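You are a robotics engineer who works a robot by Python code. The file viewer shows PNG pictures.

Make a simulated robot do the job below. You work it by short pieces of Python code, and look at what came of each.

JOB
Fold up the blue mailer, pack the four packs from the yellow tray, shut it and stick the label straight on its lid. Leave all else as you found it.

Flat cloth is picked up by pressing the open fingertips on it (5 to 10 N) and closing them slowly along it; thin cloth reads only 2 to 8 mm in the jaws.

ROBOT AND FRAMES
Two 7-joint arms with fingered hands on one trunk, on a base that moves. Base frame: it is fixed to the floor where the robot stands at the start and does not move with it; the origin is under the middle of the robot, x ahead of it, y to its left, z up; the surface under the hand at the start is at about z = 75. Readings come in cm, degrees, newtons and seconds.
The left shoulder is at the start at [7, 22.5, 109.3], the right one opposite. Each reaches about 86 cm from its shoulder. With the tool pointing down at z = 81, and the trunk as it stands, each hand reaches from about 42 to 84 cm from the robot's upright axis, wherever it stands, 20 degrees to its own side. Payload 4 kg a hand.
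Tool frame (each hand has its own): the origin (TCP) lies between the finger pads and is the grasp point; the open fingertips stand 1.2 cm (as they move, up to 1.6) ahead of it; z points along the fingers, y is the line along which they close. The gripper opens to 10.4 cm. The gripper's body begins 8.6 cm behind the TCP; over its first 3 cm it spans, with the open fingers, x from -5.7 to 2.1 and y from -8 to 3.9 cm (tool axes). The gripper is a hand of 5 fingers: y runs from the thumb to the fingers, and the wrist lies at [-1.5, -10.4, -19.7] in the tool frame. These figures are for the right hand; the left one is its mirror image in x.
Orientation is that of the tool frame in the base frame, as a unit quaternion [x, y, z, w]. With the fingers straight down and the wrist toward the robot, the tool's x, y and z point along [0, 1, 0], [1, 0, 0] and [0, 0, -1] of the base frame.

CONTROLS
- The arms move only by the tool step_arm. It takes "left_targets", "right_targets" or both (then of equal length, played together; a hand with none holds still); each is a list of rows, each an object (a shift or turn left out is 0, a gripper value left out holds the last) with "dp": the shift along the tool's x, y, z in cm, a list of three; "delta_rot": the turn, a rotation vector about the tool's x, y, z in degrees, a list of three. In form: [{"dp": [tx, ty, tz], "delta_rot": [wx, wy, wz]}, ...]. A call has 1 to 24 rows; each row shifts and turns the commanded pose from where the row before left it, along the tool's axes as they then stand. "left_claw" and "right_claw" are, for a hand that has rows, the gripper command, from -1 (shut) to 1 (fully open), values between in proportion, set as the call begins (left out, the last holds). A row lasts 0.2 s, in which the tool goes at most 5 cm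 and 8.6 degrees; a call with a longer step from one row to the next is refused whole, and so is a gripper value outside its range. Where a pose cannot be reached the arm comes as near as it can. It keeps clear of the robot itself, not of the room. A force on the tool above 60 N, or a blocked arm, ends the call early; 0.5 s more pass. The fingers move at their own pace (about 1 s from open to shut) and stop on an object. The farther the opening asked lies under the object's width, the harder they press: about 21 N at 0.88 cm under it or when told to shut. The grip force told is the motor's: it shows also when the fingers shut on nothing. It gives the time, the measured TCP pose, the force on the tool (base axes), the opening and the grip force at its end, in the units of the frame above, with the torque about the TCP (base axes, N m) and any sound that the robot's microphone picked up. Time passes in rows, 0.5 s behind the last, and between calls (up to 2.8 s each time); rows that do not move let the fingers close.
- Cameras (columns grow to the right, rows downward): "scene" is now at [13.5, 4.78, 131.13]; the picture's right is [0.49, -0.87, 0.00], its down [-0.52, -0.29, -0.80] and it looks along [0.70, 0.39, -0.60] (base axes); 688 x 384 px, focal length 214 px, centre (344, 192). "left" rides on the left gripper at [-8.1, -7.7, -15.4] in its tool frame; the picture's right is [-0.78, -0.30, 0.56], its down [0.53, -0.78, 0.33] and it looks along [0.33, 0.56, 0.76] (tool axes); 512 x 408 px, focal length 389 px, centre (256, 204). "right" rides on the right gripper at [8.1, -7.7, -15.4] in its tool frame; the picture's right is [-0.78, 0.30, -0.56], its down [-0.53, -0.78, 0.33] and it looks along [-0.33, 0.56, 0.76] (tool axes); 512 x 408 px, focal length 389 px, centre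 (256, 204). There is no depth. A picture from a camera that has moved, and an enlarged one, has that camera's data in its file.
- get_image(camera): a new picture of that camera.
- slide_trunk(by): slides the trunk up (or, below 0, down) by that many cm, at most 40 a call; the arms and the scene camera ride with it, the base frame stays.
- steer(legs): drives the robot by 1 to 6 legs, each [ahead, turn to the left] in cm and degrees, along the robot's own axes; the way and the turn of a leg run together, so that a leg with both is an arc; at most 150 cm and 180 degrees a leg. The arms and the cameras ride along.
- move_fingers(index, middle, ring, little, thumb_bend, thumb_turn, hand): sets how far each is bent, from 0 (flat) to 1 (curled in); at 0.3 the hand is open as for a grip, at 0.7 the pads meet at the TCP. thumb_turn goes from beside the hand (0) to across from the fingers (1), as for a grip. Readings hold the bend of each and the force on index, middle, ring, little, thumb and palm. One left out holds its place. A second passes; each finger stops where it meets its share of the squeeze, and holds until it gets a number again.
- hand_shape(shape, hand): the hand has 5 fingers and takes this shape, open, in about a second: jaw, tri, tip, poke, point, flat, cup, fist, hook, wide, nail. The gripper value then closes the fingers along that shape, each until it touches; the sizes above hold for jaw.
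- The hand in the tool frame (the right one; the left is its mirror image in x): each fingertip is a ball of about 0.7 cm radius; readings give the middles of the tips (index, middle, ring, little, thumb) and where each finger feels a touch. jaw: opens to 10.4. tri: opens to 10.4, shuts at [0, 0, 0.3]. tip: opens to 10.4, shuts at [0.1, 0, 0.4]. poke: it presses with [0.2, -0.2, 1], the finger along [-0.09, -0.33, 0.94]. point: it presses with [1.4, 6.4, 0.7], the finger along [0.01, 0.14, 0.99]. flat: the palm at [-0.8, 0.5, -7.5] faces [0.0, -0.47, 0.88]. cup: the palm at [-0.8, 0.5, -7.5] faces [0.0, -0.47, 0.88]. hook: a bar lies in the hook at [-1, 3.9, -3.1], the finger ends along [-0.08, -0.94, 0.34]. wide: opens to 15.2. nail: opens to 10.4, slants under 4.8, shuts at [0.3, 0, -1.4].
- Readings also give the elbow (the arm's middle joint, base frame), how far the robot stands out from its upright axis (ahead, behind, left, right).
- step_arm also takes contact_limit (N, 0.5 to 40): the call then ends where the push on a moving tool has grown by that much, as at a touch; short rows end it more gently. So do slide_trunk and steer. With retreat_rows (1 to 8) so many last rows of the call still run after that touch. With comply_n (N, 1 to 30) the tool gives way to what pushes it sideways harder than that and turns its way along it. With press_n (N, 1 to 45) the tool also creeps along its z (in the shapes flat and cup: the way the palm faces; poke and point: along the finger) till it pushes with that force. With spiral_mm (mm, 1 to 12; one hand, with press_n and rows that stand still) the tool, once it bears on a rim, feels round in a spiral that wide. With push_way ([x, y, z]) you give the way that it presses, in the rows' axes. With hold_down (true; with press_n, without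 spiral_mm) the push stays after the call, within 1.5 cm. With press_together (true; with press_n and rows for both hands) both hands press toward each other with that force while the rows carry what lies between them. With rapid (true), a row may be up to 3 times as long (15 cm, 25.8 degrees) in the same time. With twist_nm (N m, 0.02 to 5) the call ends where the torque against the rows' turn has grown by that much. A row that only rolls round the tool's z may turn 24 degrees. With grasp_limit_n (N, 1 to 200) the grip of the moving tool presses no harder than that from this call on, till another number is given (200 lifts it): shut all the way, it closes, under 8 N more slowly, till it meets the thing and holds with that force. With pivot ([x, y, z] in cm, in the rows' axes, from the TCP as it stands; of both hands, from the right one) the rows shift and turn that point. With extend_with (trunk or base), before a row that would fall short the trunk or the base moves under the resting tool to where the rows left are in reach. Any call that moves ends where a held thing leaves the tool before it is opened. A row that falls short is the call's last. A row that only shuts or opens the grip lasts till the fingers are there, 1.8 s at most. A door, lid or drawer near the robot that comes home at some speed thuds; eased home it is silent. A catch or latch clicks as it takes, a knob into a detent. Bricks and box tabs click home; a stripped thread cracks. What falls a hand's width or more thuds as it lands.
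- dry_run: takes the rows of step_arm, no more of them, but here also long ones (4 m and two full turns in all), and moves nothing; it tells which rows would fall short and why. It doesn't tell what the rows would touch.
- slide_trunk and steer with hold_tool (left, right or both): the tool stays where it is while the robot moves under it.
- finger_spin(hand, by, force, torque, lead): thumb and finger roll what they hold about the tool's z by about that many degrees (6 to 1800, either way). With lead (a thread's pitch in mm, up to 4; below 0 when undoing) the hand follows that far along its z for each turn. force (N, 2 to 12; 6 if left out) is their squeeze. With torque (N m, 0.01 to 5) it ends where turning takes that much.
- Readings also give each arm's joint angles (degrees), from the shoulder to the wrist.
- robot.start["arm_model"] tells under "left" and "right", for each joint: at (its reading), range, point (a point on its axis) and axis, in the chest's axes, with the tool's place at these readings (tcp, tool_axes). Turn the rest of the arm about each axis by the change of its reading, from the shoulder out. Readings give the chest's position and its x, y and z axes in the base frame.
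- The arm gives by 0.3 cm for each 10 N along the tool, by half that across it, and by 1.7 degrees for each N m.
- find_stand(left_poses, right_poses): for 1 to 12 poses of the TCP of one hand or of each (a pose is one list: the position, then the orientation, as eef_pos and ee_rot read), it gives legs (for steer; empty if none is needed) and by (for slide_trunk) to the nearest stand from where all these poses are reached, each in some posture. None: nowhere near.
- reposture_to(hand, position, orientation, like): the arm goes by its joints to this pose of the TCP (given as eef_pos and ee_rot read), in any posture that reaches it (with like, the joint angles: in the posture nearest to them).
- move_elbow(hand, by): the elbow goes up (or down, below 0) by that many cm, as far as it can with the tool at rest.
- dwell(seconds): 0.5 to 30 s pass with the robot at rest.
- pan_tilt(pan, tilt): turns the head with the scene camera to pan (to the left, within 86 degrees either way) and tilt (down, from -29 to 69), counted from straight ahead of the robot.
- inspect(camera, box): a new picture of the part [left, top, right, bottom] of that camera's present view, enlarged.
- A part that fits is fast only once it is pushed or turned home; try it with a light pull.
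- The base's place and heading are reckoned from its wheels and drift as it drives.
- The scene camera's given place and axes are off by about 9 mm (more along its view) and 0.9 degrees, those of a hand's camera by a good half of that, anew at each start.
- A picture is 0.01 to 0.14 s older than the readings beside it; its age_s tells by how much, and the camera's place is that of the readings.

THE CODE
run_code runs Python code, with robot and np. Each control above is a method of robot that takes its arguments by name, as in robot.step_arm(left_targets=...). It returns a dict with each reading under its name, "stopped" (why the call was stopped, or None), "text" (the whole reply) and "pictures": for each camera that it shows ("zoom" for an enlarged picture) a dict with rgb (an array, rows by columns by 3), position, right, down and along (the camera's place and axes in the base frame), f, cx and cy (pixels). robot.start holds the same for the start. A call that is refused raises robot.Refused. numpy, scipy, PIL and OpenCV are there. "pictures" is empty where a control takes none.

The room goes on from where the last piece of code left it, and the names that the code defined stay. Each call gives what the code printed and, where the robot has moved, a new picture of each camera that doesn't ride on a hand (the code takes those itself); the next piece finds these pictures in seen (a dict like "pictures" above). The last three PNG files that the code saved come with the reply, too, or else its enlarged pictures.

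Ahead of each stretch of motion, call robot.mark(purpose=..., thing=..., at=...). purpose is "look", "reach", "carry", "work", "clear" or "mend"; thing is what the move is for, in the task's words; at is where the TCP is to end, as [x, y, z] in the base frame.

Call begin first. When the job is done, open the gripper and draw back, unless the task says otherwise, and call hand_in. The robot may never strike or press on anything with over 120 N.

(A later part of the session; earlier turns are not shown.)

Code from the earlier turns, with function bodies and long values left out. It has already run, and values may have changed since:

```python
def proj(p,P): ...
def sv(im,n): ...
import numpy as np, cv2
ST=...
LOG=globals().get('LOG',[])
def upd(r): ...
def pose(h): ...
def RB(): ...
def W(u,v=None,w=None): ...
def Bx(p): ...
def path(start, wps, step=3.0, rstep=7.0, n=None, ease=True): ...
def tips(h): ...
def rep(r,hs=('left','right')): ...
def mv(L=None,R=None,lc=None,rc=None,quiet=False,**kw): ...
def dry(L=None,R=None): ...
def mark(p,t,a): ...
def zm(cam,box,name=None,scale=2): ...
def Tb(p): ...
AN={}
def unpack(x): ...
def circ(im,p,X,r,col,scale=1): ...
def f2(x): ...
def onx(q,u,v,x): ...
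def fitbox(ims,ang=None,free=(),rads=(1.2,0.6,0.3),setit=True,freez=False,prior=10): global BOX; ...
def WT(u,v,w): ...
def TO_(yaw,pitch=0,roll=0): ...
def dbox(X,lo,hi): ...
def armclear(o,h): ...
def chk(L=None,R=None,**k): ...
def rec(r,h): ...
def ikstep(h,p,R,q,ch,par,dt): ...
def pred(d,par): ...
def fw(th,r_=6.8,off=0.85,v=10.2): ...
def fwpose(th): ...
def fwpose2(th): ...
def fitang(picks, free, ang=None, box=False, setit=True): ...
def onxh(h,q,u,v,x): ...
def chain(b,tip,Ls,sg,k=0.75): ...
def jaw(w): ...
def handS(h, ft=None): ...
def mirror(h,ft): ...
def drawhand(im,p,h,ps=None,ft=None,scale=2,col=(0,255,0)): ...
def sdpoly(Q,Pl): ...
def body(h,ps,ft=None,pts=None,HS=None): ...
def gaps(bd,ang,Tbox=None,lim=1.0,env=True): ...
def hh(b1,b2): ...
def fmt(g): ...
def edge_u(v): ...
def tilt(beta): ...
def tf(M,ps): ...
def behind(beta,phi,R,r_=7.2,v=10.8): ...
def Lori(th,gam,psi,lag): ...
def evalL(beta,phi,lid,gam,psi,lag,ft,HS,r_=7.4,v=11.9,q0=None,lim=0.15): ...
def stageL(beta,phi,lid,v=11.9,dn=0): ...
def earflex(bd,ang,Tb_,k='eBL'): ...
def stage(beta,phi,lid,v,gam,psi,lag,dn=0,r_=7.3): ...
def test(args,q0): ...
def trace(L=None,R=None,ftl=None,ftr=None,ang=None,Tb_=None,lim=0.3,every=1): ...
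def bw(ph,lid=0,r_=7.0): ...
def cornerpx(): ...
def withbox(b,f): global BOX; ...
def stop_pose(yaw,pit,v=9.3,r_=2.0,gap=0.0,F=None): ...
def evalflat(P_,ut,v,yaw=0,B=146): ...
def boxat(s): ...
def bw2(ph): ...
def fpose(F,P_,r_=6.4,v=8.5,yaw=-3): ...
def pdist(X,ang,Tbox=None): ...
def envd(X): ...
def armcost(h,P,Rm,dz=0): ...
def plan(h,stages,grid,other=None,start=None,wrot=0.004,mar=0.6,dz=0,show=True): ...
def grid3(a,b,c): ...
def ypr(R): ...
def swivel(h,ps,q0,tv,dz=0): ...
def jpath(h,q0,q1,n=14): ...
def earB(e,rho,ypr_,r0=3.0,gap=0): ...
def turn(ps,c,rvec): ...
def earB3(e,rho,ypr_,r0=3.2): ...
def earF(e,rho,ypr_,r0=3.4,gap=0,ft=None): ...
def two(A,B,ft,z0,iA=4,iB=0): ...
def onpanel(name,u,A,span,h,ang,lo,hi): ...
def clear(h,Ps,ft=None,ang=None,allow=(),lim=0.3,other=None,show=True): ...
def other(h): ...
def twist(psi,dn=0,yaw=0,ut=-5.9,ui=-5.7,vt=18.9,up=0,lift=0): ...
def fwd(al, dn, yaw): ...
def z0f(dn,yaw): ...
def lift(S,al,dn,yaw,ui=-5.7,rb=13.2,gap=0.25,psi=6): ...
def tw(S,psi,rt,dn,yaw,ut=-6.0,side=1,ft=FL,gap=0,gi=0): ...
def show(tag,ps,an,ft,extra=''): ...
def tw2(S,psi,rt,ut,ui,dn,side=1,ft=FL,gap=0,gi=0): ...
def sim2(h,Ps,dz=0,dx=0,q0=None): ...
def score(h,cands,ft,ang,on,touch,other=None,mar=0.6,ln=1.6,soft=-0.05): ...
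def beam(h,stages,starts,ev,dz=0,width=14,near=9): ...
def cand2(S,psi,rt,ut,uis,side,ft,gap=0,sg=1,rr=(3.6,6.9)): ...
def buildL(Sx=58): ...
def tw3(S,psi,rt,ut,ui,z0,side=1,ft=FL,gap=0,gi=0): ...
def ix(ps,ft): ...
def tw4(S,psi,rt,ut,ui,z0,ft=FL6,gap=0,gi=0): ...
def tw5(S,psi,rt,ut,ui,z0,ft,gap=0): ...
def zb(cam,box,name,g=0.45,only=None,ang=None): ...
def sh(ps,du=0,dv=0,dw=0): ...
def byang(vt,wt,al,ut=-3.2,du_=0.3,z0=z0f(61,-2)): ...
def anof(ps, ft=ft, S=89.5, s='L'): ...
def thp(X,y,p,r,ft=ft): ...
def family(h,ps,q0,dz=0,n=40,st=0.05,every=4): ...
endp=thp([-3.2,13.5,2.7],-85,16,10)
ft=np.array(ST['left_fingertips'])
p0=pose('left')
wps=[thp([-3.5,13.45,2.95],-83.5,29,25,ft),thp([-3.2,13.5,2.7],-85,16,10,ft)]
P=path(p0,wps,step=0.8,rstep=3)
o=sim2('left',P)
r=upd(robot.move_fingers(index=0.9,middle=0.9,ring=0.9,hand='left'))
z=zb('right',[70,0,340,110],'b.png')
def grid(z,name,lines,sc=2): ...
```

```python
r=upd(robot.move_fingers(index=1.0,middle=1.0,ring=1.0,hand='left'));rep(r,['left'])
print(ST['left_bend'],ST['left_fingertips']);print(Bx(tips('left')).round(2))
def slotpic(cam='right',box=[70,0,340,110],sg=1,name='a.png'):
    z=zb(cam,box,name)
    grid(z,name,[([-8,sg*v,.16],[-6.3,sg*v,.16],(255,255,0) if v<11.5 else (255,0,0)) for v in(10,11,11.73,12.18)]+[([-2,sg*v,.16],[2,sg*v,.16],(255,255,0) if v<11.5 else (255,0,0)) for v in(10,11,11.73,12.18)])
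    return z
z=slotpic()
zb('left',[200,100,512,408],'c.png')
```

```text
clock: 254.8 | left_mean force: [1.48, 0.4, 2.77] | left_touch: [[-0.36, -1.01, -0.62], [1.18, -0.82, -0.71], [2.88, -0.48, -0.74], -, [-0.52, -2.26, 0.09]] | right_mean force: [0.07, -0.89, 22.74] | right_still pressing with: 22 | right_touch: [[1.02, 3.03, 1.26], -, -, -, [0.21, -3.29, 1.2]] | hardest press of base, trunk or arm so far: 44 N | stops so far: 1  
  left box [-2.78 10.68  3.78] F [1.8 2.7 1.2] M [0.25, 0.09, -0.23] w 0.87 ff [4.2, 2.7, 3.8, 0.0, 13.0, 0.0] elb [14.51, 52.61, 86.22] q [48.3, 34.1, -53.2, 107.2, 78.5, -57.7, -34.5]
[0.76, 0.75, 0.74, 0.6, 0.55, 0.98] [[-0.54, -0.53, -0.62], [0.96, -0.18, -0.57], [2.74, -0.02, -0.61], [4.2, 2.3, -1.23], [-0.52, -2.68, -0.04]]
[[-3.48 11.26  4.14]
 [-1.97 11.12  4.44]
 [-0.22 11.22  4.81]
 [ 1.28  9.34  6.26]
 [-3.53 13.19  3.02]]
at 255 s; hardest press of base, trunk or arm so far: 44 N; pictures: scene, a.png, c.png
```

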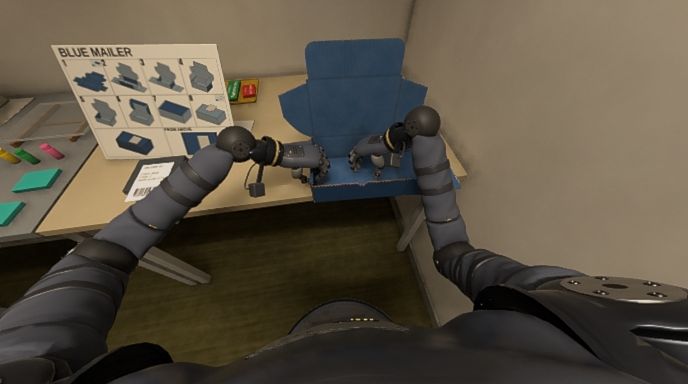

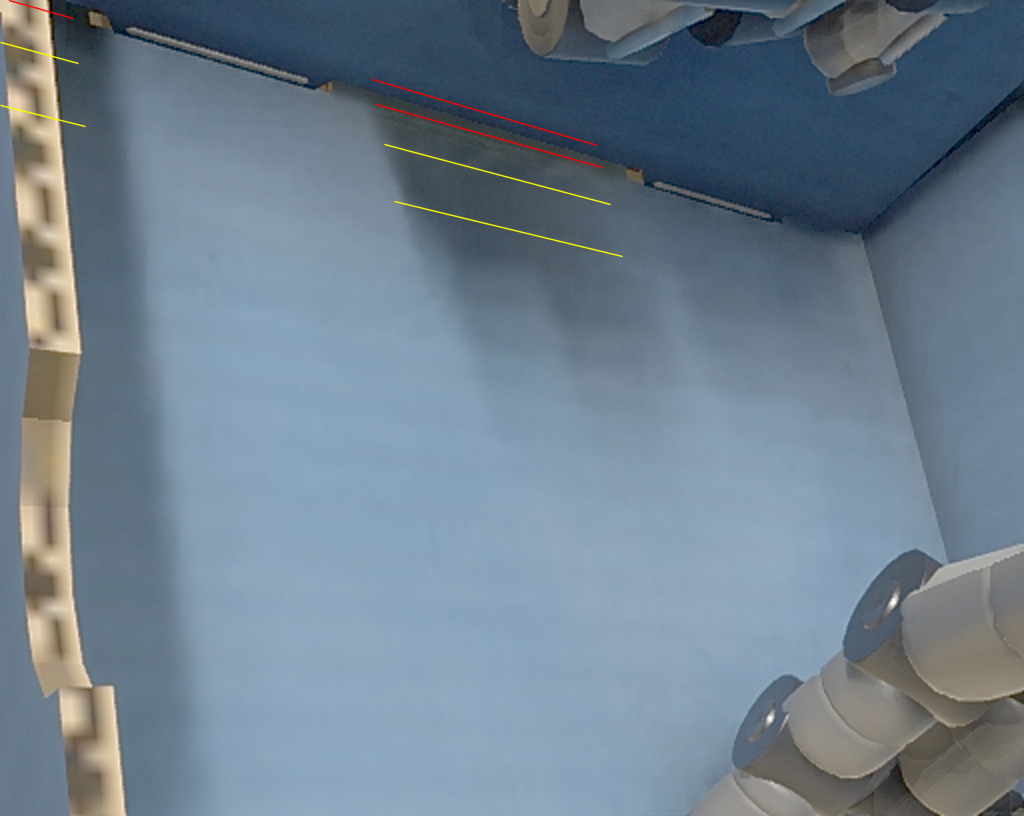

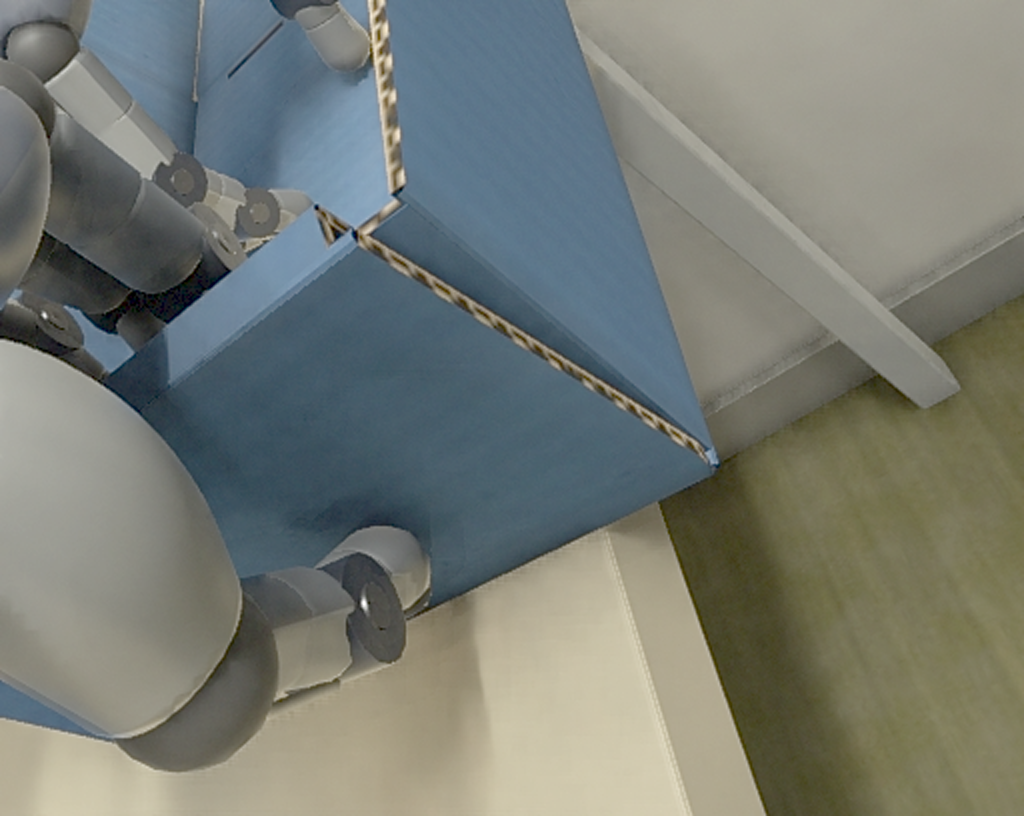

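```python
zb('right',[85,0,175,40],'a.png',g=0.35);zb('right',[225,25,305,75],'b.png',g=0.35);zb('left',[225,140,345,236],'c.png')
print(r['text'])
```

```text
clock: 254.8
left_eef_pos: [37.86, 15.58, 78.67]
left_ee_rot: [0.984, 0.081, 0.095, 0.128]
left_ft_force: [1.7, 2.8, 1.2]
left_mean force: [1.48, 0.4, 2.77]
left_moment: [0.25, 0.09, -0.23]
left_gripper_width: 0.87
left_finger_force: 11.5
left_shape: fingers
left_bend: [0.76, 0.75, 0.74, 0.6, 0.55, 0.98]
left_finger forces: [4.2, 2.7, 3.8, 0.0, 13.0, 0.0]
left_fingertips: [[-0.54, -0.53, -0.62], [0.96, -0.18, -0.57], [2.74, -0.02, -0.61], [4.2, 2.3, -1.23], [-0.52, -2.68, -0.04]]
left_touch: [[-0.36, -1.01, -0.62], [1.18, -0.82, -0.71], [2.88, -0.48, -0.74], -, [-0.52, -2.26, 0.09]]
left_joint angles: [48.3, 34.1, -53.2, 107.2, 78.5, -57.7, -34.5]
left_elbow: [14.51, 52.61, 86.22]
right_eef_pos: [41.01, 2.31, 76.55]
right_ee_rot: [0.277, 0.961, 0.001, 0.004]
right_ft_force: [-0.1, -1.6, 23.4]
right_mean force: [0.07, -0.89, 22.74]
right_still pressing with: 22
right_moment: [-0.53, 0.36, 0.01]
right_gripper_width: 4.49
right_finger_force: 0.0
right_shape: jaw
right_bend: [0.53, 0.53, 0.53, 0.52, 0.53, 1.0]
right_finger forces: [2.2, 0.2, 0.0, 0.1, 20.7, 0.1]
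right_fingertips: [[0.51, 2.85, 0.43], [-1.12, 2.93, 0.45], [-2.86, 2.94, 0.05], [-4.29, 3.32, -1.22], [-0.21, -2.86, 0.33]]
right_touch: [[1.02, 3.03, 1.26], -, -, -, [0.21, -3.29, 1.2]]
right_joint angles: [25.9, 10.7, -8.5, 111.0, 40.0, -101.8, -26.2]
right_elbow: [14.12, -15.4, 75.59]
trunk travel left (down, up): [-53.6, 40.4]
robot x, y, heading: [-10.85, 10.85, 5.1]
stands out: [57.9, 27.0, 47.4, 34.2]
chest position: [-10.99, 10.99, 104.2]
chest axes: [[0.9964, 0.085, 0.0021], [-0.085, 0.9964, -0.0008], [-0.0022, 0.0006, 1.0]]
head pan, tilt: [-8.0, 53.9]
hardest press of base, trunk or arm so far: 44 N
stops so far: 1
at 255 s; hardest press of base, trunk or arm so far: 44 N; pictures: a.png, b.png, c.png
```

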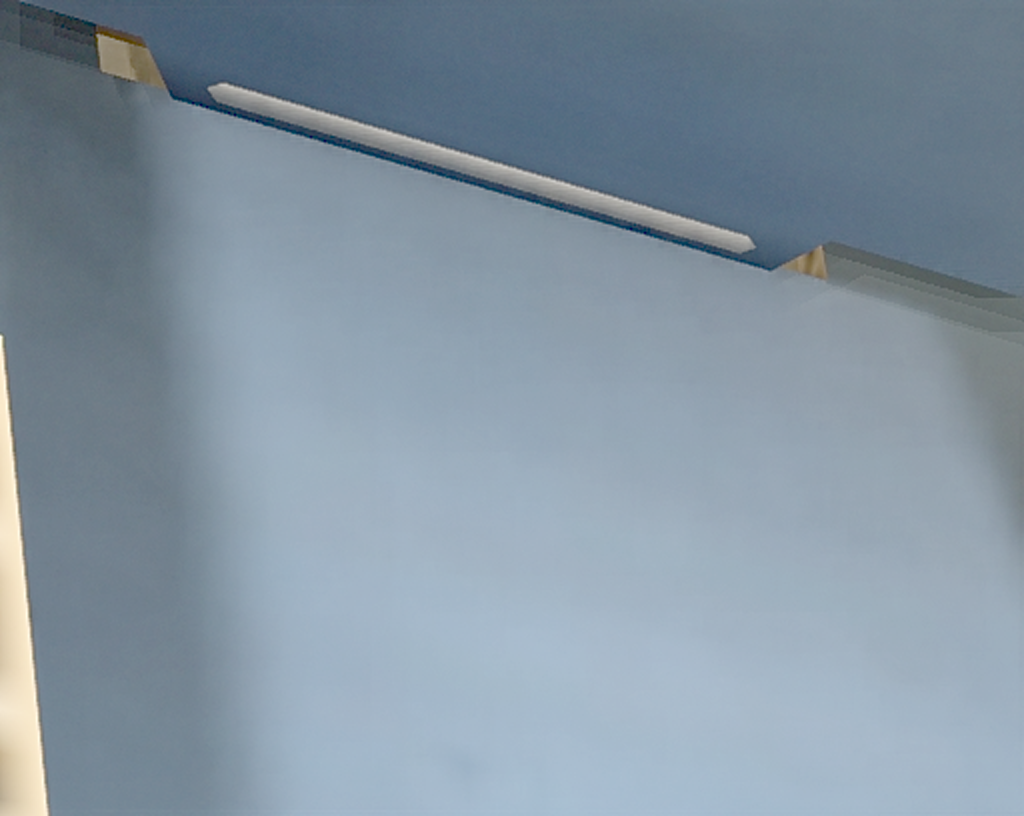

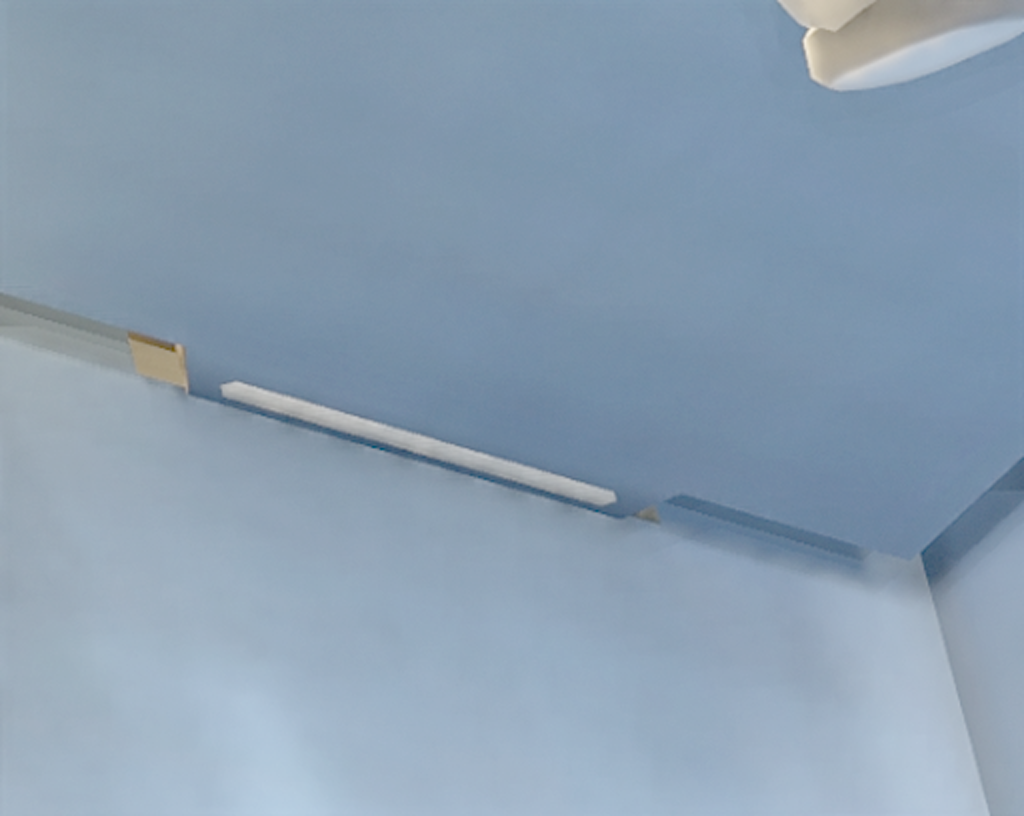

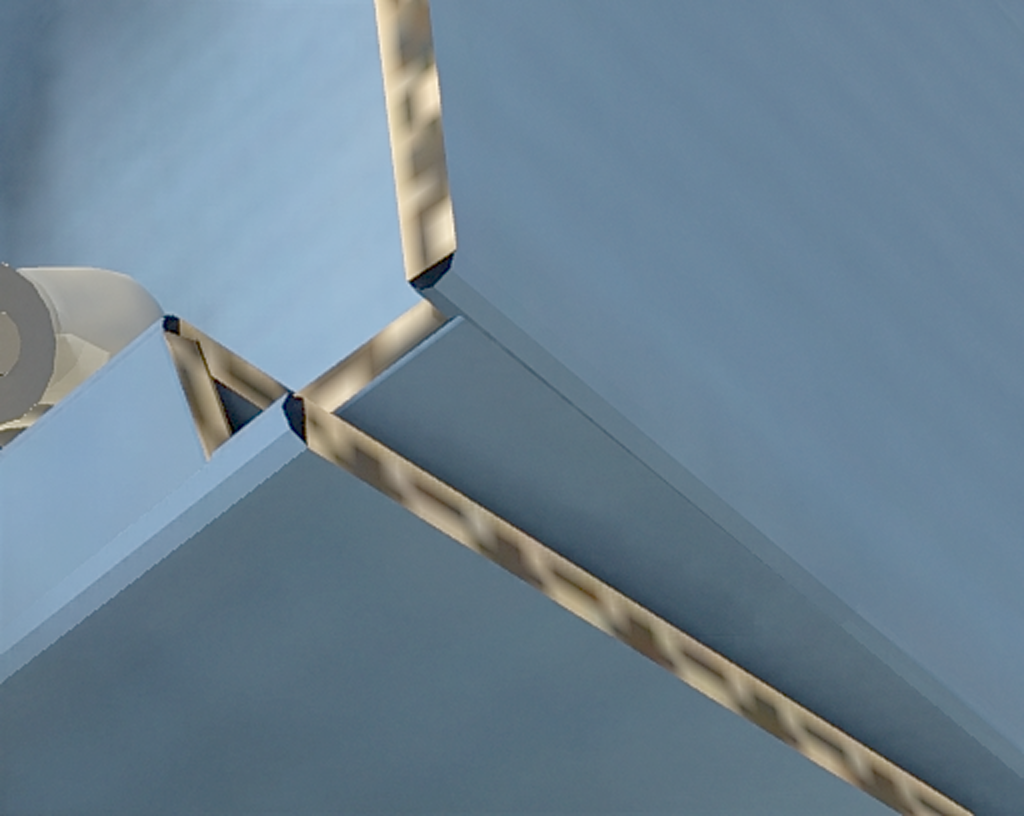

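```python
ft=np.array(ST['left_fingertips']); p0=pose('left'); AN.update(SL=89,spL=68,inL=110)
X0=Bx(tips('left')[4]);y0=ypr(p0[1]);print(X0,y0)
for dw,dp in((-1,0),(-1,-4),(-1.5,-4),(-1.5,0),(-1.8,-4),(-1.5,-8)):
    ps=thp(X0+[0,0.1,dw],y0[0],y0[1]+dp,y0[2],ft);show('%s %s'%(dw,dp),ps,AN,ft)
endp=sh(turn(p0,tips('left')[4],RB().apply([np.radians(4),0,0])),0,0.15,-1.4);print(ypr(endp[1]))
P=path(p0,[endp],n=7,ease=False)
if ypr(endp[1])[1]<y0[1]:
    mark('work','left inner wall of the mailer: tabs into the slots',endp[0])
    r=mv(L=P+[P[-1]],contact_limit=25)
print(ST['left_bend'],ST['left_fingertips']);print(Bx(tips('left')).round(2))
zb('right',[85,0,305,75],'a.png',g=0.35);zb('left',[150,100,400,300],'c.png')
```

```text
[-3.53 13.19  3.02] [-85.  15.  10.]
-1 0 th [-3.5 13.3  2. ] ix [-3.5 11.4  3.1] [-85.  15.  10.]  eFL/index:0.4 eFL/middle:0.6 eFL/thumb:-0.0 SL/index:0.5 SL/ring:0.6 SL/thumb:-0.1 inL/index:-0.3 inL/middle:-0.1 inL/ring:-0.2 6.6
-1 -4 th [-3.5 13.3  2. ] ix [-3.5 11.3  3. ] [-85.  11.  10.]  eFL/index:0.4 eFL/thumb:-0.0 SL/index:0.6 SL/thumb:-0.1 inL/index:-0.2 inL/middle:-0.0 inL/ring:-0.1 6.3
-1.5 -4 th [-3.5 13.3  1.5] ix [-3.5 11.3  2.5] [-85.  11.  10.]  eFL/index:0.4 eFL/thumb:-0.0 SL/index:0.5 SL/thumb:-0.1 spL/palm:0.6 inL/index:-0.2 inL/middle:-0.0 inL/palm:0.6 inL/ring:-0.1 6.2
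-1.5 0 th [-3.5 13.3  1.5] ix [-3.5 11.4  2.6] [-85.  15.  10.]  eFL/index:0.4 eFL/middle:0.6 eFL/thumb:-0.0 SL/index:0.5 SL/ring:0.6 SL/thumb:-0.1 spL/palm:0.6 inL/index:-0.3 inL/middle:-0.1 inL/palm:0.6 inL/ring:-0.2 6.6
-1.8 -4 th [-3.5 13.3  1.2] ix [-3.5 11.3  2.2] [-85.  11.  10.]  base/thumb:0.5 eFL/index:0.4 eFL/thumb:-0.0 SL/index:0.5 SL/thumb:-0.1 spL/palm:0.3 inL/index:-0.2 inL/middle:-0.1 inL/palm:0.3 inL/ring:-0.1 TABLE/thumb:0.5 6.1
-1.5 -8 th [-3.5 13.3  1.5] ix [-3.5 11.2  2.3] [-85.   7.  10.]  eFL/index:0.5 eFL/thenar:0.4 eFL/thumb:-0.0 SL/thenar:0.2 SL/thumb:-0.1 spL/thenar:0.2 inL/index:-0.2 inL/middle:0.0 inL/ring:0.0 5.8
[-85.  12.  10.]
clock: 256.7 | left_touch: [[-0.44, -1.01, -0.8], [1.07, -0.88, -0.83], [2.72, -0.61, -0.89], -, [-0.57, -2.25, -0.05]] | right_still pressing with: 22 | right_touch: [[0.94, 3.09, 1.18], -, -, -, [0.21, -3.29, 1.2]] | left joints allow a turn about the tool's z of: [170.0, -120.0] | hardest press of base, trunk or arm so far: 44 N | stops so far: 1  
  left box [-2.59 10.74  3.05] F [ 1.7  1.6 18. ] M [0.48, 0.07, -0.23] w 0.68 ff [6.1, 2.9, 3.6, 0.0, 14.1, 0.0] elb [14.9, 52.26, 86.66] q [49.8, 33.2, -55.0, 107.1, 75.5, -59.8, -33.0]
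[0.77, 0.76, 0.74, 0.6, 0.5, 0.98] [[-0.52, -0.61, -0.71], [0.98, -0.25, -0.8], [2.71, -0.08, -0.85], [4.2, 2.3, -1.23], [-0.52, -2.68, -0.04]]
[[-3.29 11.4   3.51]
 [-1.82 11.25  3.96]
 [-0.13 11.3   4.37]
 [ 1.43  9.22  5.5 ]
 [-3.31 13.3   2.44]]
at 257 s; hardest press of base, trunk or arm so far: 44 N; pictures: scene, a.png, c.png
```

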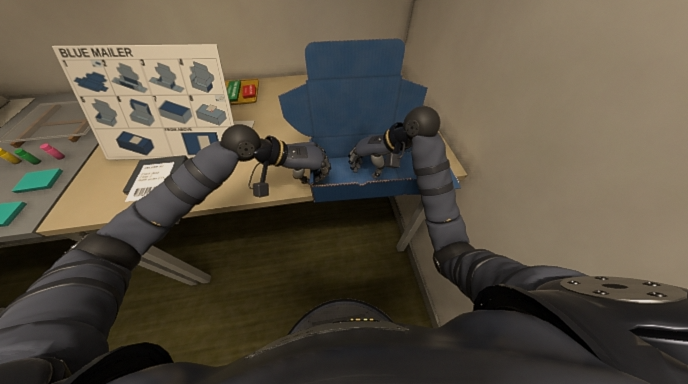

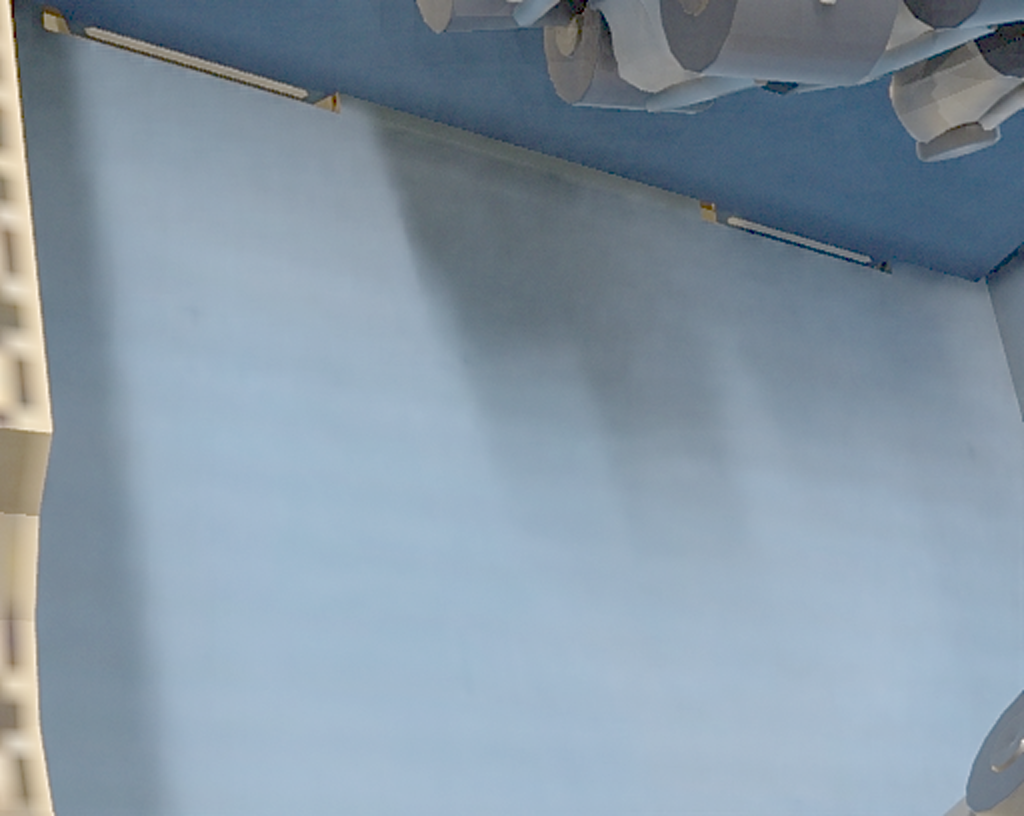

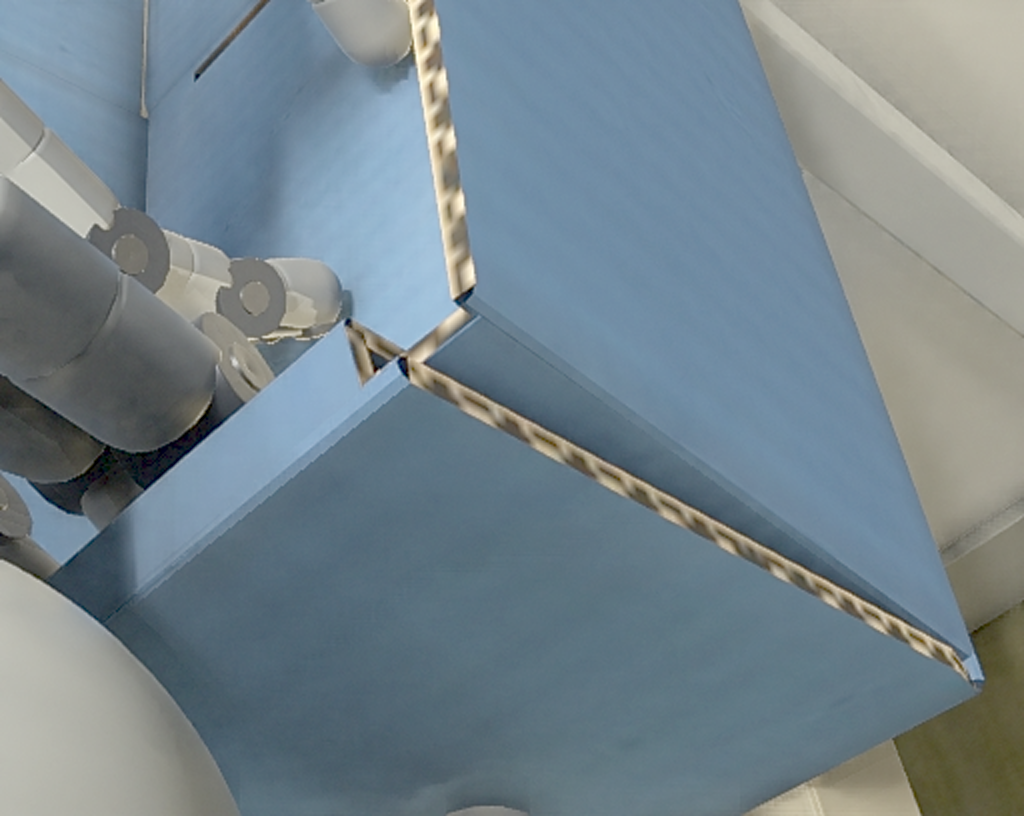

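```python
zb('right',[85,0,175,40],'a.png',g=0.35);zb('right',[225,25,305,75],'b.png',g=0.35);zb('left',[225,140,345,236],'c.png')
print([ (l['clock'],[k for k in l if 'sound' in k or 'heard' in k]) for l in LOG[-6:] if 'clock' in l]); print(r['text'][-600:])
```

```text
[(247.9, []), (249.3, []), (252.2, []), (253.8, []), (254.8, []), (256.7, [])]
], [-0.21, -2.86, 0.33]]
right_touch: [[0.94, 3.09, 1.18], -, -, -, [0.21, -3.29, 1.2]]
right_joint angles: [25.8, 10.7, -8.5, 110.9, 40.0, -101.7, -26.2]
right_elbow: [14.12, -15.4, 75.59]
left joints allow a turn about the tool's z of: [170.0, -120.0]
trunk travel left (down, up): [-53.6, 40.4]
robot x, y, heading: [-10.85, 10.85, 5.1]
stands out: [57.8, 27.0, 46.9, 34.2]
chest position: [-11.27, 11.03, 104.1]
chest axes: [[0.9964, 0.0849, 0.0035], [-0.0849, 0.9964, -0.0006], [-0.0036, 0.0003, 1.0]]
head pan, tilt: [-8.0, 53.9]
hardest press of base, trunk or arm so far: 44 N
stops so far: 1
at 257 s; hardest press of base, trunk or arm so far: 44 N; pictures: a.png, b.png, c.png
```

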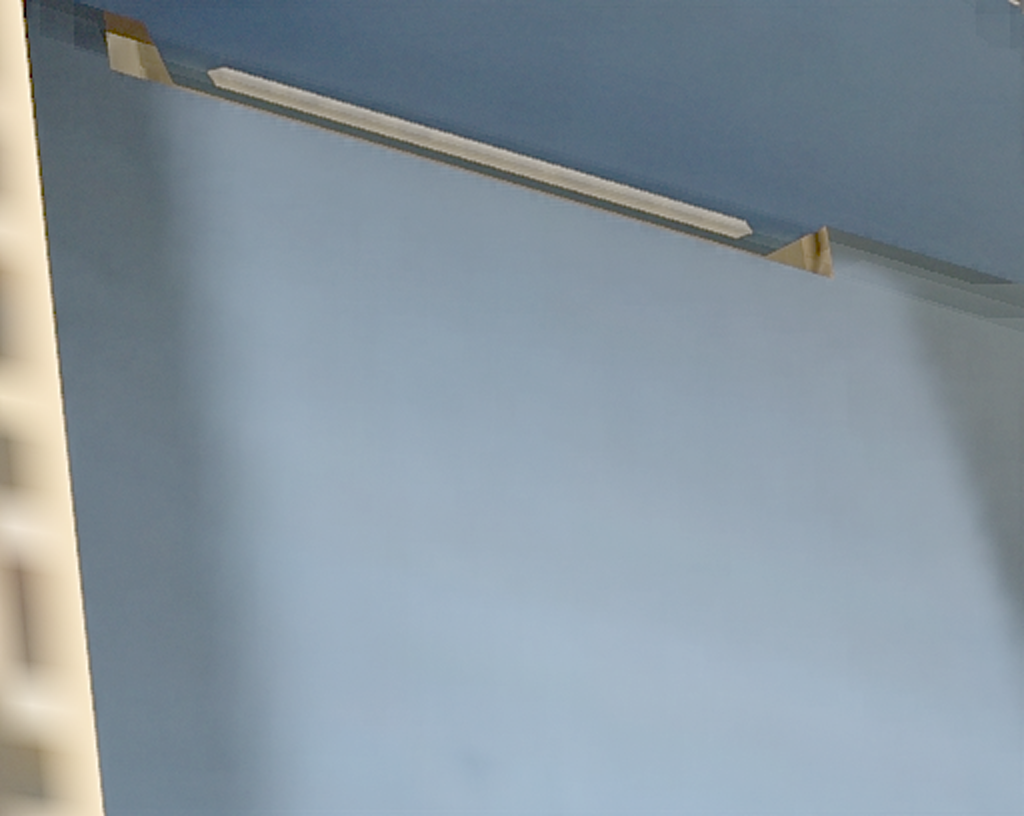

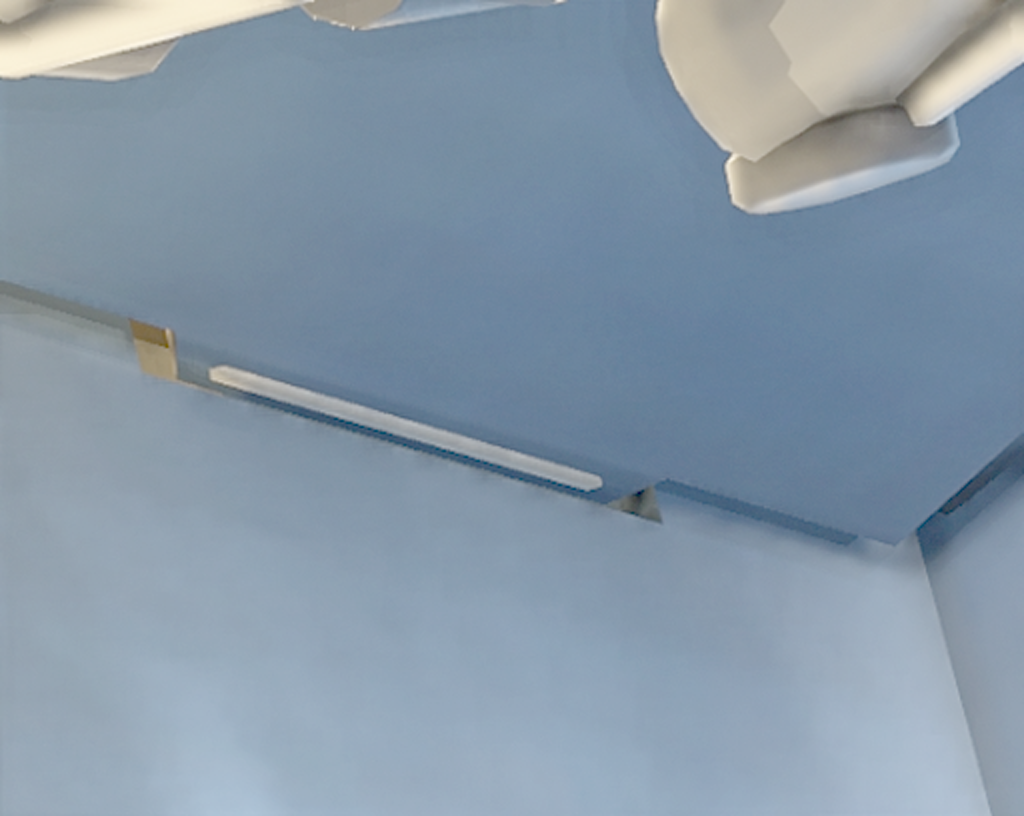

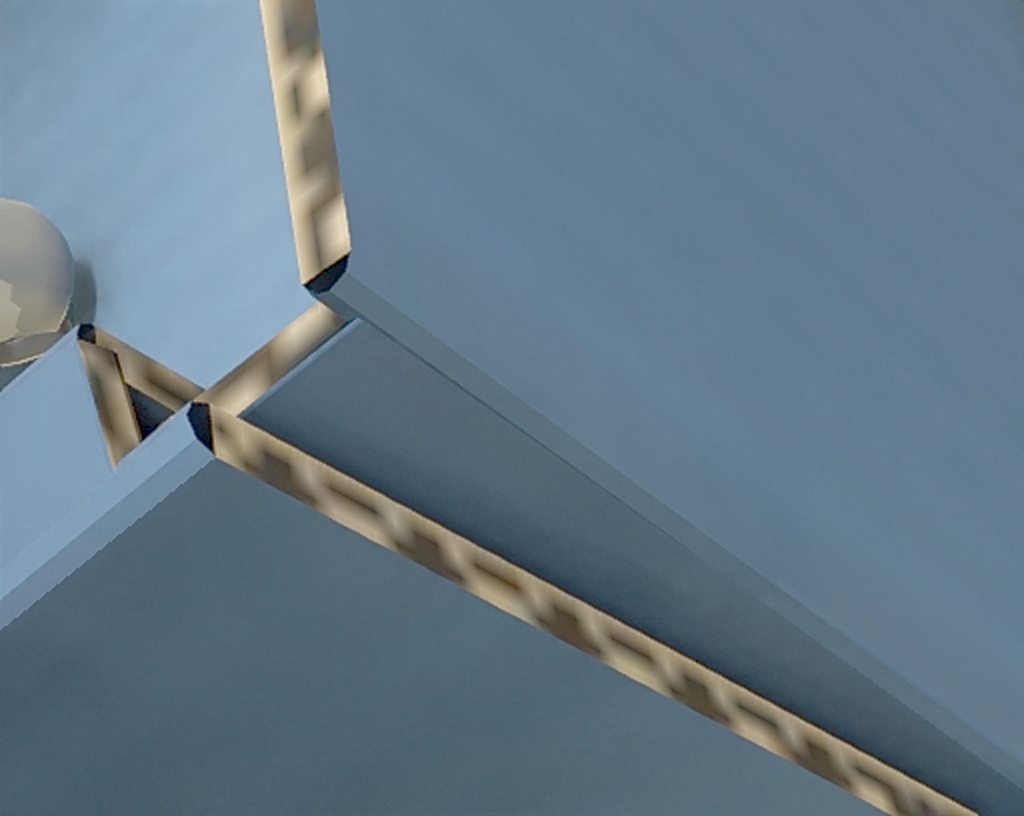

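```python
def onplane(p,px,py,ax,val):
    d=p['along']+p['right']*(px-p['cx'])/p['f']+p['down']*(py-p['cy'])/p['f'];o=Bx(p['position']);d=RB().inv().apply(d);return o+d*(val-o[ax])/d[ax]
z=zm('left',[225,140,345,236])
print('inner hinge',onplane(z,87/2,333/2,0,-7.9).round(2),'outer hinge',onplane(z,201/2,420/2,0,-8.25).round(2),'F corner',onplane(z,328/2,278/2,1,12.34).round(2), 'ear top',onplane(z,345/2,315/2,1,12.34).round(2))
zb('left',[0,100,300,340],'a.png');zb('scene',[285,135,345,190],'b.png');zb('right',[150,0,512,200],'c.png')
```

```text
inner hinge [-7.9  11.52  8.17] outer hinge [-8.25 12.13  7.95] F corner [-9.24 12.34  8.24] ear top [-9.14 12.34  8.06]
at 257 s; hardest press of base, trunk or arm so far: 44 N; pictures: a.png, b.png, c.png
```

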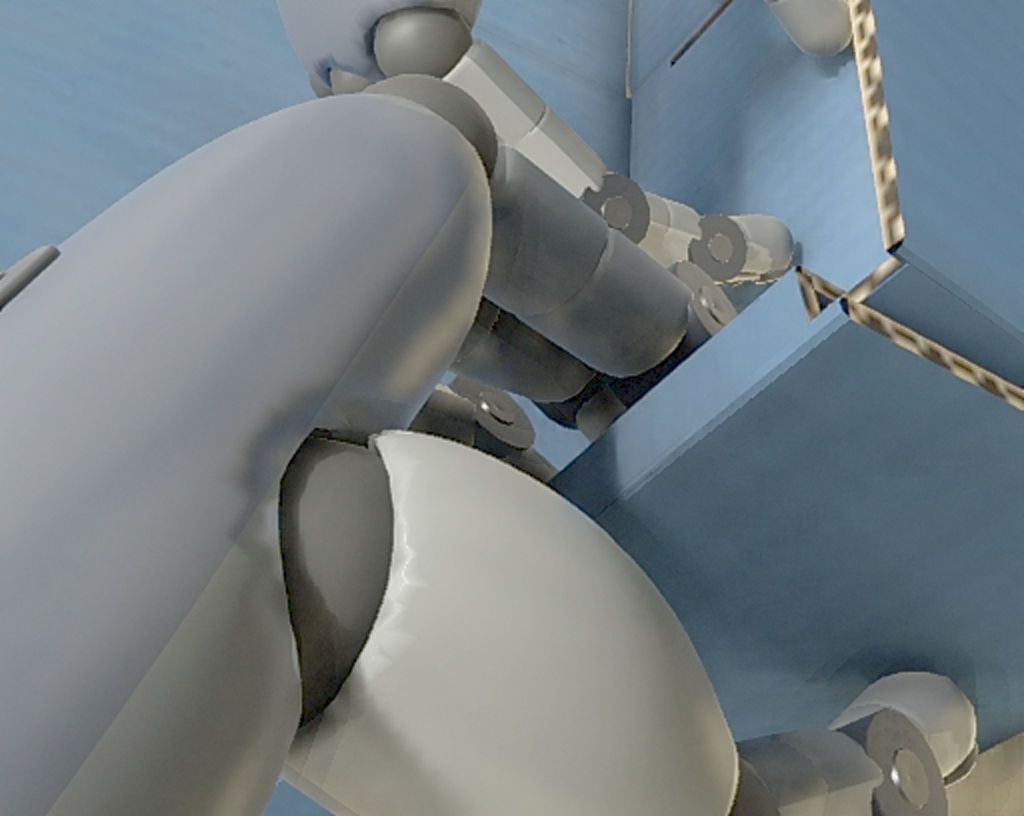

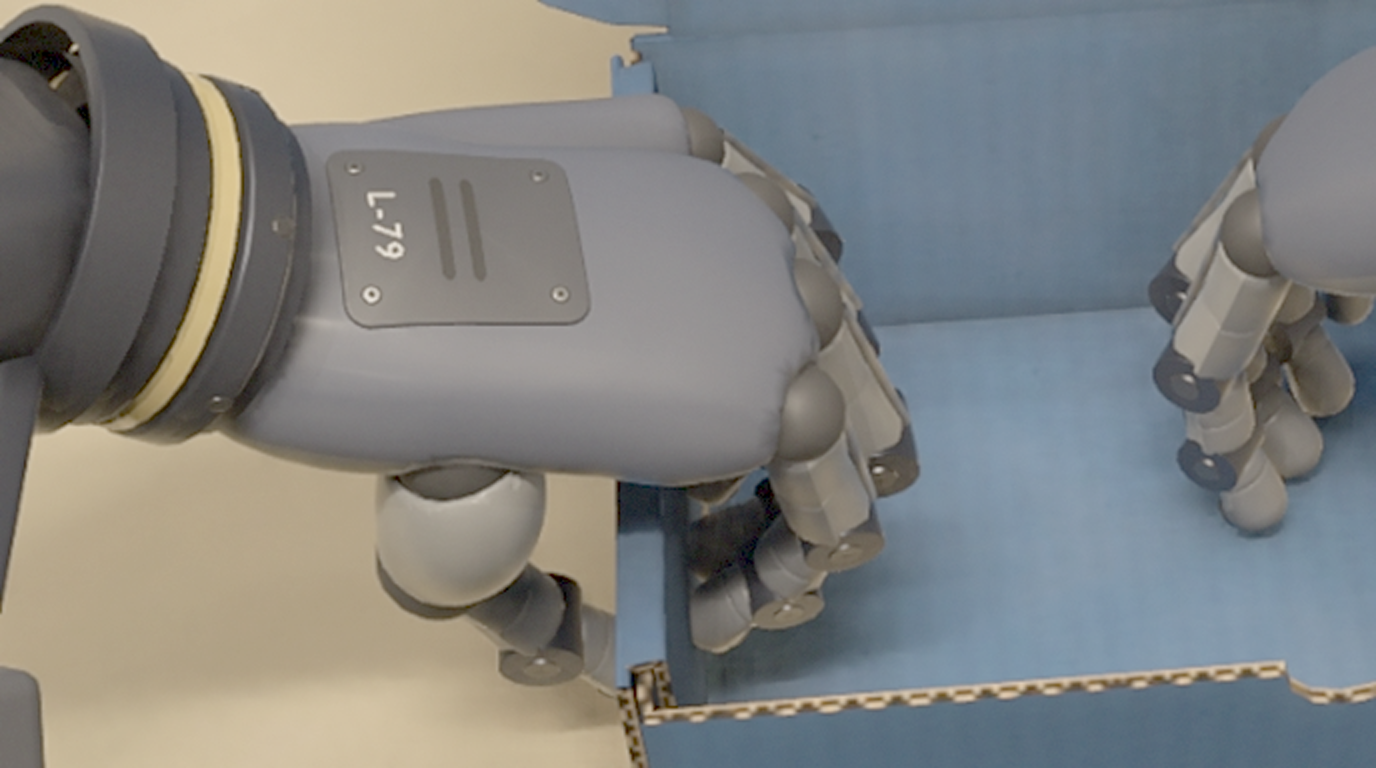

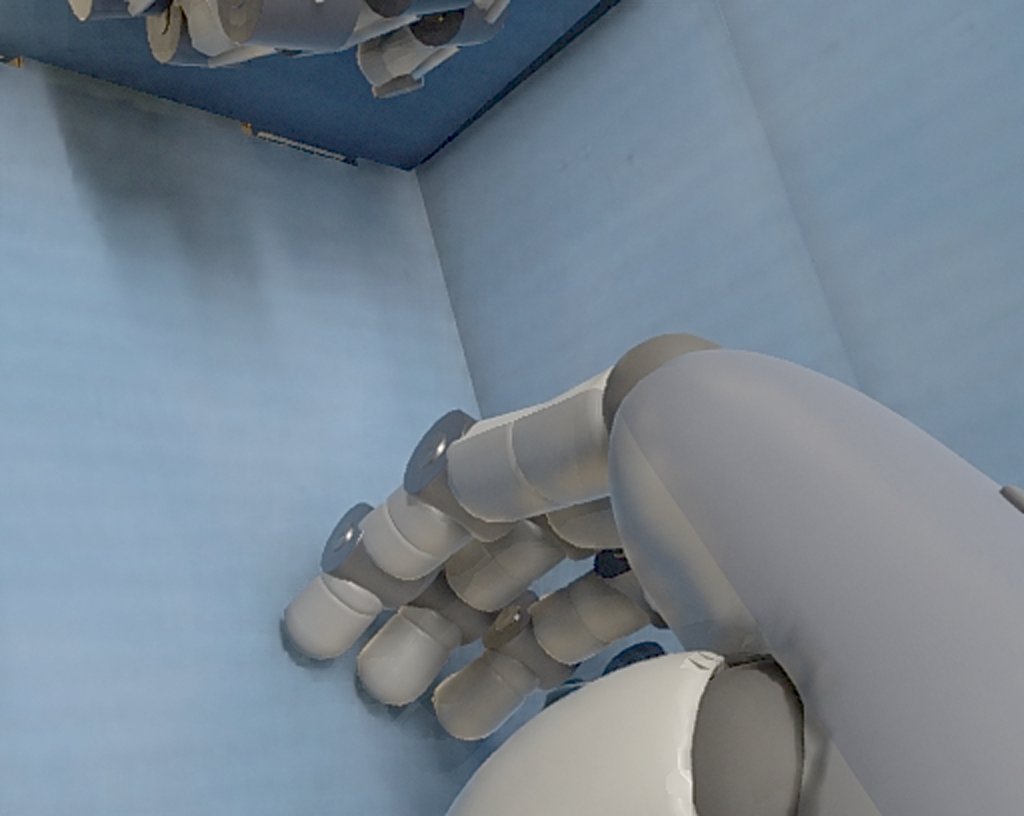

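```python
ft=np.array(ST['left_fingertips']); p0=pose('left');X0=Bx(tips('left')[4]);print(X0,ypr(p0[1]))
def palmgap(h,ps,sg=1,w=8.62,v=11.95):
    m=np.array([-1,1,1]) if h=='left' else np.ones(3);out=[]
    us=np.linspace(-8,8,161);Y=ps[1].inv().apply(np.array([W(u,sg*v,w) for u in us])-ps[0])*m
    d=(Y-[-0.8,0.5,-7.5])@[0,-.47,.88]
    for x in(0.5,-1.5,-3.8):
        i=np.argmin(abs(Y[:,0]-x));out.append('u%.1f y%.1f gap %.1f'%(us[i],Y[i,1],d[i]))
    return out
print(palmgap('left',p0))
for w_,pt,rl in((1.5,13,10),(1.6,13,0),(1.6,14,-6),(1.8,15,-10),(1.5,16,-3)):
    ps=thp([X0[0],X0[1],w_],-87,pt,rl,ft);o=sim2('left',path(p0,[ps],step=.5,rstep=3));show('%s %s %s'%(w_,pt,rl),ps,AN,ft);print('    ',palmgap('left',ps),o[-1][0].round(0))
```

```text
[-3.31 13.3   2.44] [-85.  12.  11.]
['u-4.3 y-0.2 gap 1.7', 'u-2.3 y-0.0 gap 2.0', 'u0.1 y0.2 gap 2.3']
1.5 13 10 th [-3.3 13.3  1.5] ix [-3.3 11.4  2.6] [-87.  13.  10.]  eFL/index:0.3 eFL/middle:0.5 eFL/thumb:-0.0 SL/index:0.4 SL/thumb:-0.1 spL/palm:0.5 inL/index:-0.4 inL/middle:-0.1 inL/palm:0.5 inL/ring:-0.1 6.2
     ['u-4.4 y0.2 gap 0.8', 'u-2.4 y0.3 gap 1.1', 'u0.0 y0.4 gap 1.4'] [ 49.  33. -55. 105.  79. -59. -38.]
1.6 13 0 th [-3.3 13.3  1.6] ix [-3.2 11.4  2.7] [-87.  13.   0.]  eFL/index:0.3 eFL/thumb:-0.0 SL/index:0.4 SL/thumb:-0.1 inL/index:-0.4 inL/middle:-0.1 inL/ring:-0.0 6.0
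     ['u-3.2 y0.2 gap 0.9', 'u-1.2 y0.3 gap 0.9', 'u1.1 y0.4 gap 0.9'] [ 51.  30. -54.  97.  89. -65. -40.]
1.6 14 -6 th [-3.3 13.3  1.6] ix [-3.1 11.5  2.7] [-87.  14.  -6.]  eFL/index:0.3 eFL/thumb:-0.0 SL/index:0.4 SL/thumb:-0.1 spL/palm:0.5 inL/index:-0.4 inL/middle:-0.1 inL/palm:0.5 inL/ring:-0.0 5.9
     ['u-2.5 y0.4 gap 0.9', 'u-0.5 y0.5 gap 0.7', 'u1.8 y0.6 gap 0.4'] [ 52.  28. -53.  91.  94. -69. -42.]
1.8 15 -10 th [-3.3 13.3  1.8] ix [-3.1 11.5  3. ] [-87.  15. -10.]  eFL/index:0.3 eFL/thumb:-0.0 SL/index:0.4 SL/thumb:-0.1 spL/palm:0.3 inL/index:-0.4 inL/middle:-0.1 inL/palm:0.3 inL/ring:0.0 5.9
     ['u-2.1 y0.4 gap 1.0', 'u-0.1 y0.5 gap 0.7', 'u2.2 y0.7 gap 0.3'] [ 52.  27. -53.  88.  98. -72. -43.]
1.5 16 -3 th [-3.3 13.3  1.5] ix [-3.2 11.5  2.7] [-87.  16.  -3.]  eFL/index:0.2 eFL/middle:0.6 eFL/thumb:-0.0 SL/index:0.3 SL/thumb:-0.1 inL/index:-0.4 inL/middle:-0.2 inL/ring:-0.1 6.1
     ['u-2.9 y0.6 gap 0.8', 'u-0.9 y0.7 gap 0.7', 'u1.4 y0.8 gap 0.6'] [ 50.  30. -53.  94.  93. -66. -43.]
at 257 s; hardest press of base, trunk or arm so far: 44 N; pictures: none, as the robot has not moved
```

```python
endp=thp([X0[0]+0.2,X0[1]+0.05,0.95],-87,14,-15,ft)
P=path(cmd('left'),[endp],step=.3,rstep=3,ease=False)
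show('end',sh(endp,0,0,.55),AN,ft);print(palmgap('left',sh(endp,0,0,.55)))
if clear('left',P[::3]+[P[-1]],ft,allow=('SL','inL','eFL','spL','base/thumb','TABLE/thumb'),other=other('right')) and dry(L=P):
    mark('work','left wall of the mailer: press its top down',endp[0])
    r=mv(L=P+[P[-1]],contact_limit=16)
print(ST['left_bend'],ST['left_fingertips']);print(Bx(tips('left')).round(2),palmgap('left',pose('left')))
zb('right',[85,0,305,75],'a.png',g=0.35);zb('left',[0,0,512,408],'c.png')
```

```text
end th [-3.1 13.3  1.5] ix [-2.8 11.5  2.6] [-87.  14. -15.]  eFL/index:0.2 eFL/thumb:0.0 eBL/palm:0.0 SL/index:0.3 SL/palm:-0.1 SL/thumb:-0.1 spL/little:0.5 spL/palm:-0.6 inL/index:-0.4 inL/little:0.5 inL/middle:-0.1 inL/palm:-0.6 inL/ring:0.0 5.7
['u-1.3 y0.5 gap 0.6', 'u0.8 y0.6 gap 0.1', 'u3.2 y0.7 gap -0.5']
  row 3 eBL/palm:-0.5  
[0.77, 0.76, 0.74, 0.6, 0.5, 0.98] [[-0.52, -0.61, -0.71], [0.98, -0.25, -0.8], [2.71, -0.08, -0.85], [4.2, 2.3, -1.23], [-0.52, -2.68, -0.04]]
[[-3.29 11.4   3.51]
 [-1.82 11.25  3.96]
 [-0.13 11.3   4.37]
 [ 1.43  9.22  5.5 ]
 [-3.31 13.3   2.44]] ['u-4.3 y-0.2 gap 1.7', 'u-2.3 y-0.0 gap 2.0', 'u0.1 y0.2 gap 2.3']
at 257 s; hardest press of base, trunk or arm so far: 44 N; pictures: a.png, c.png
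```

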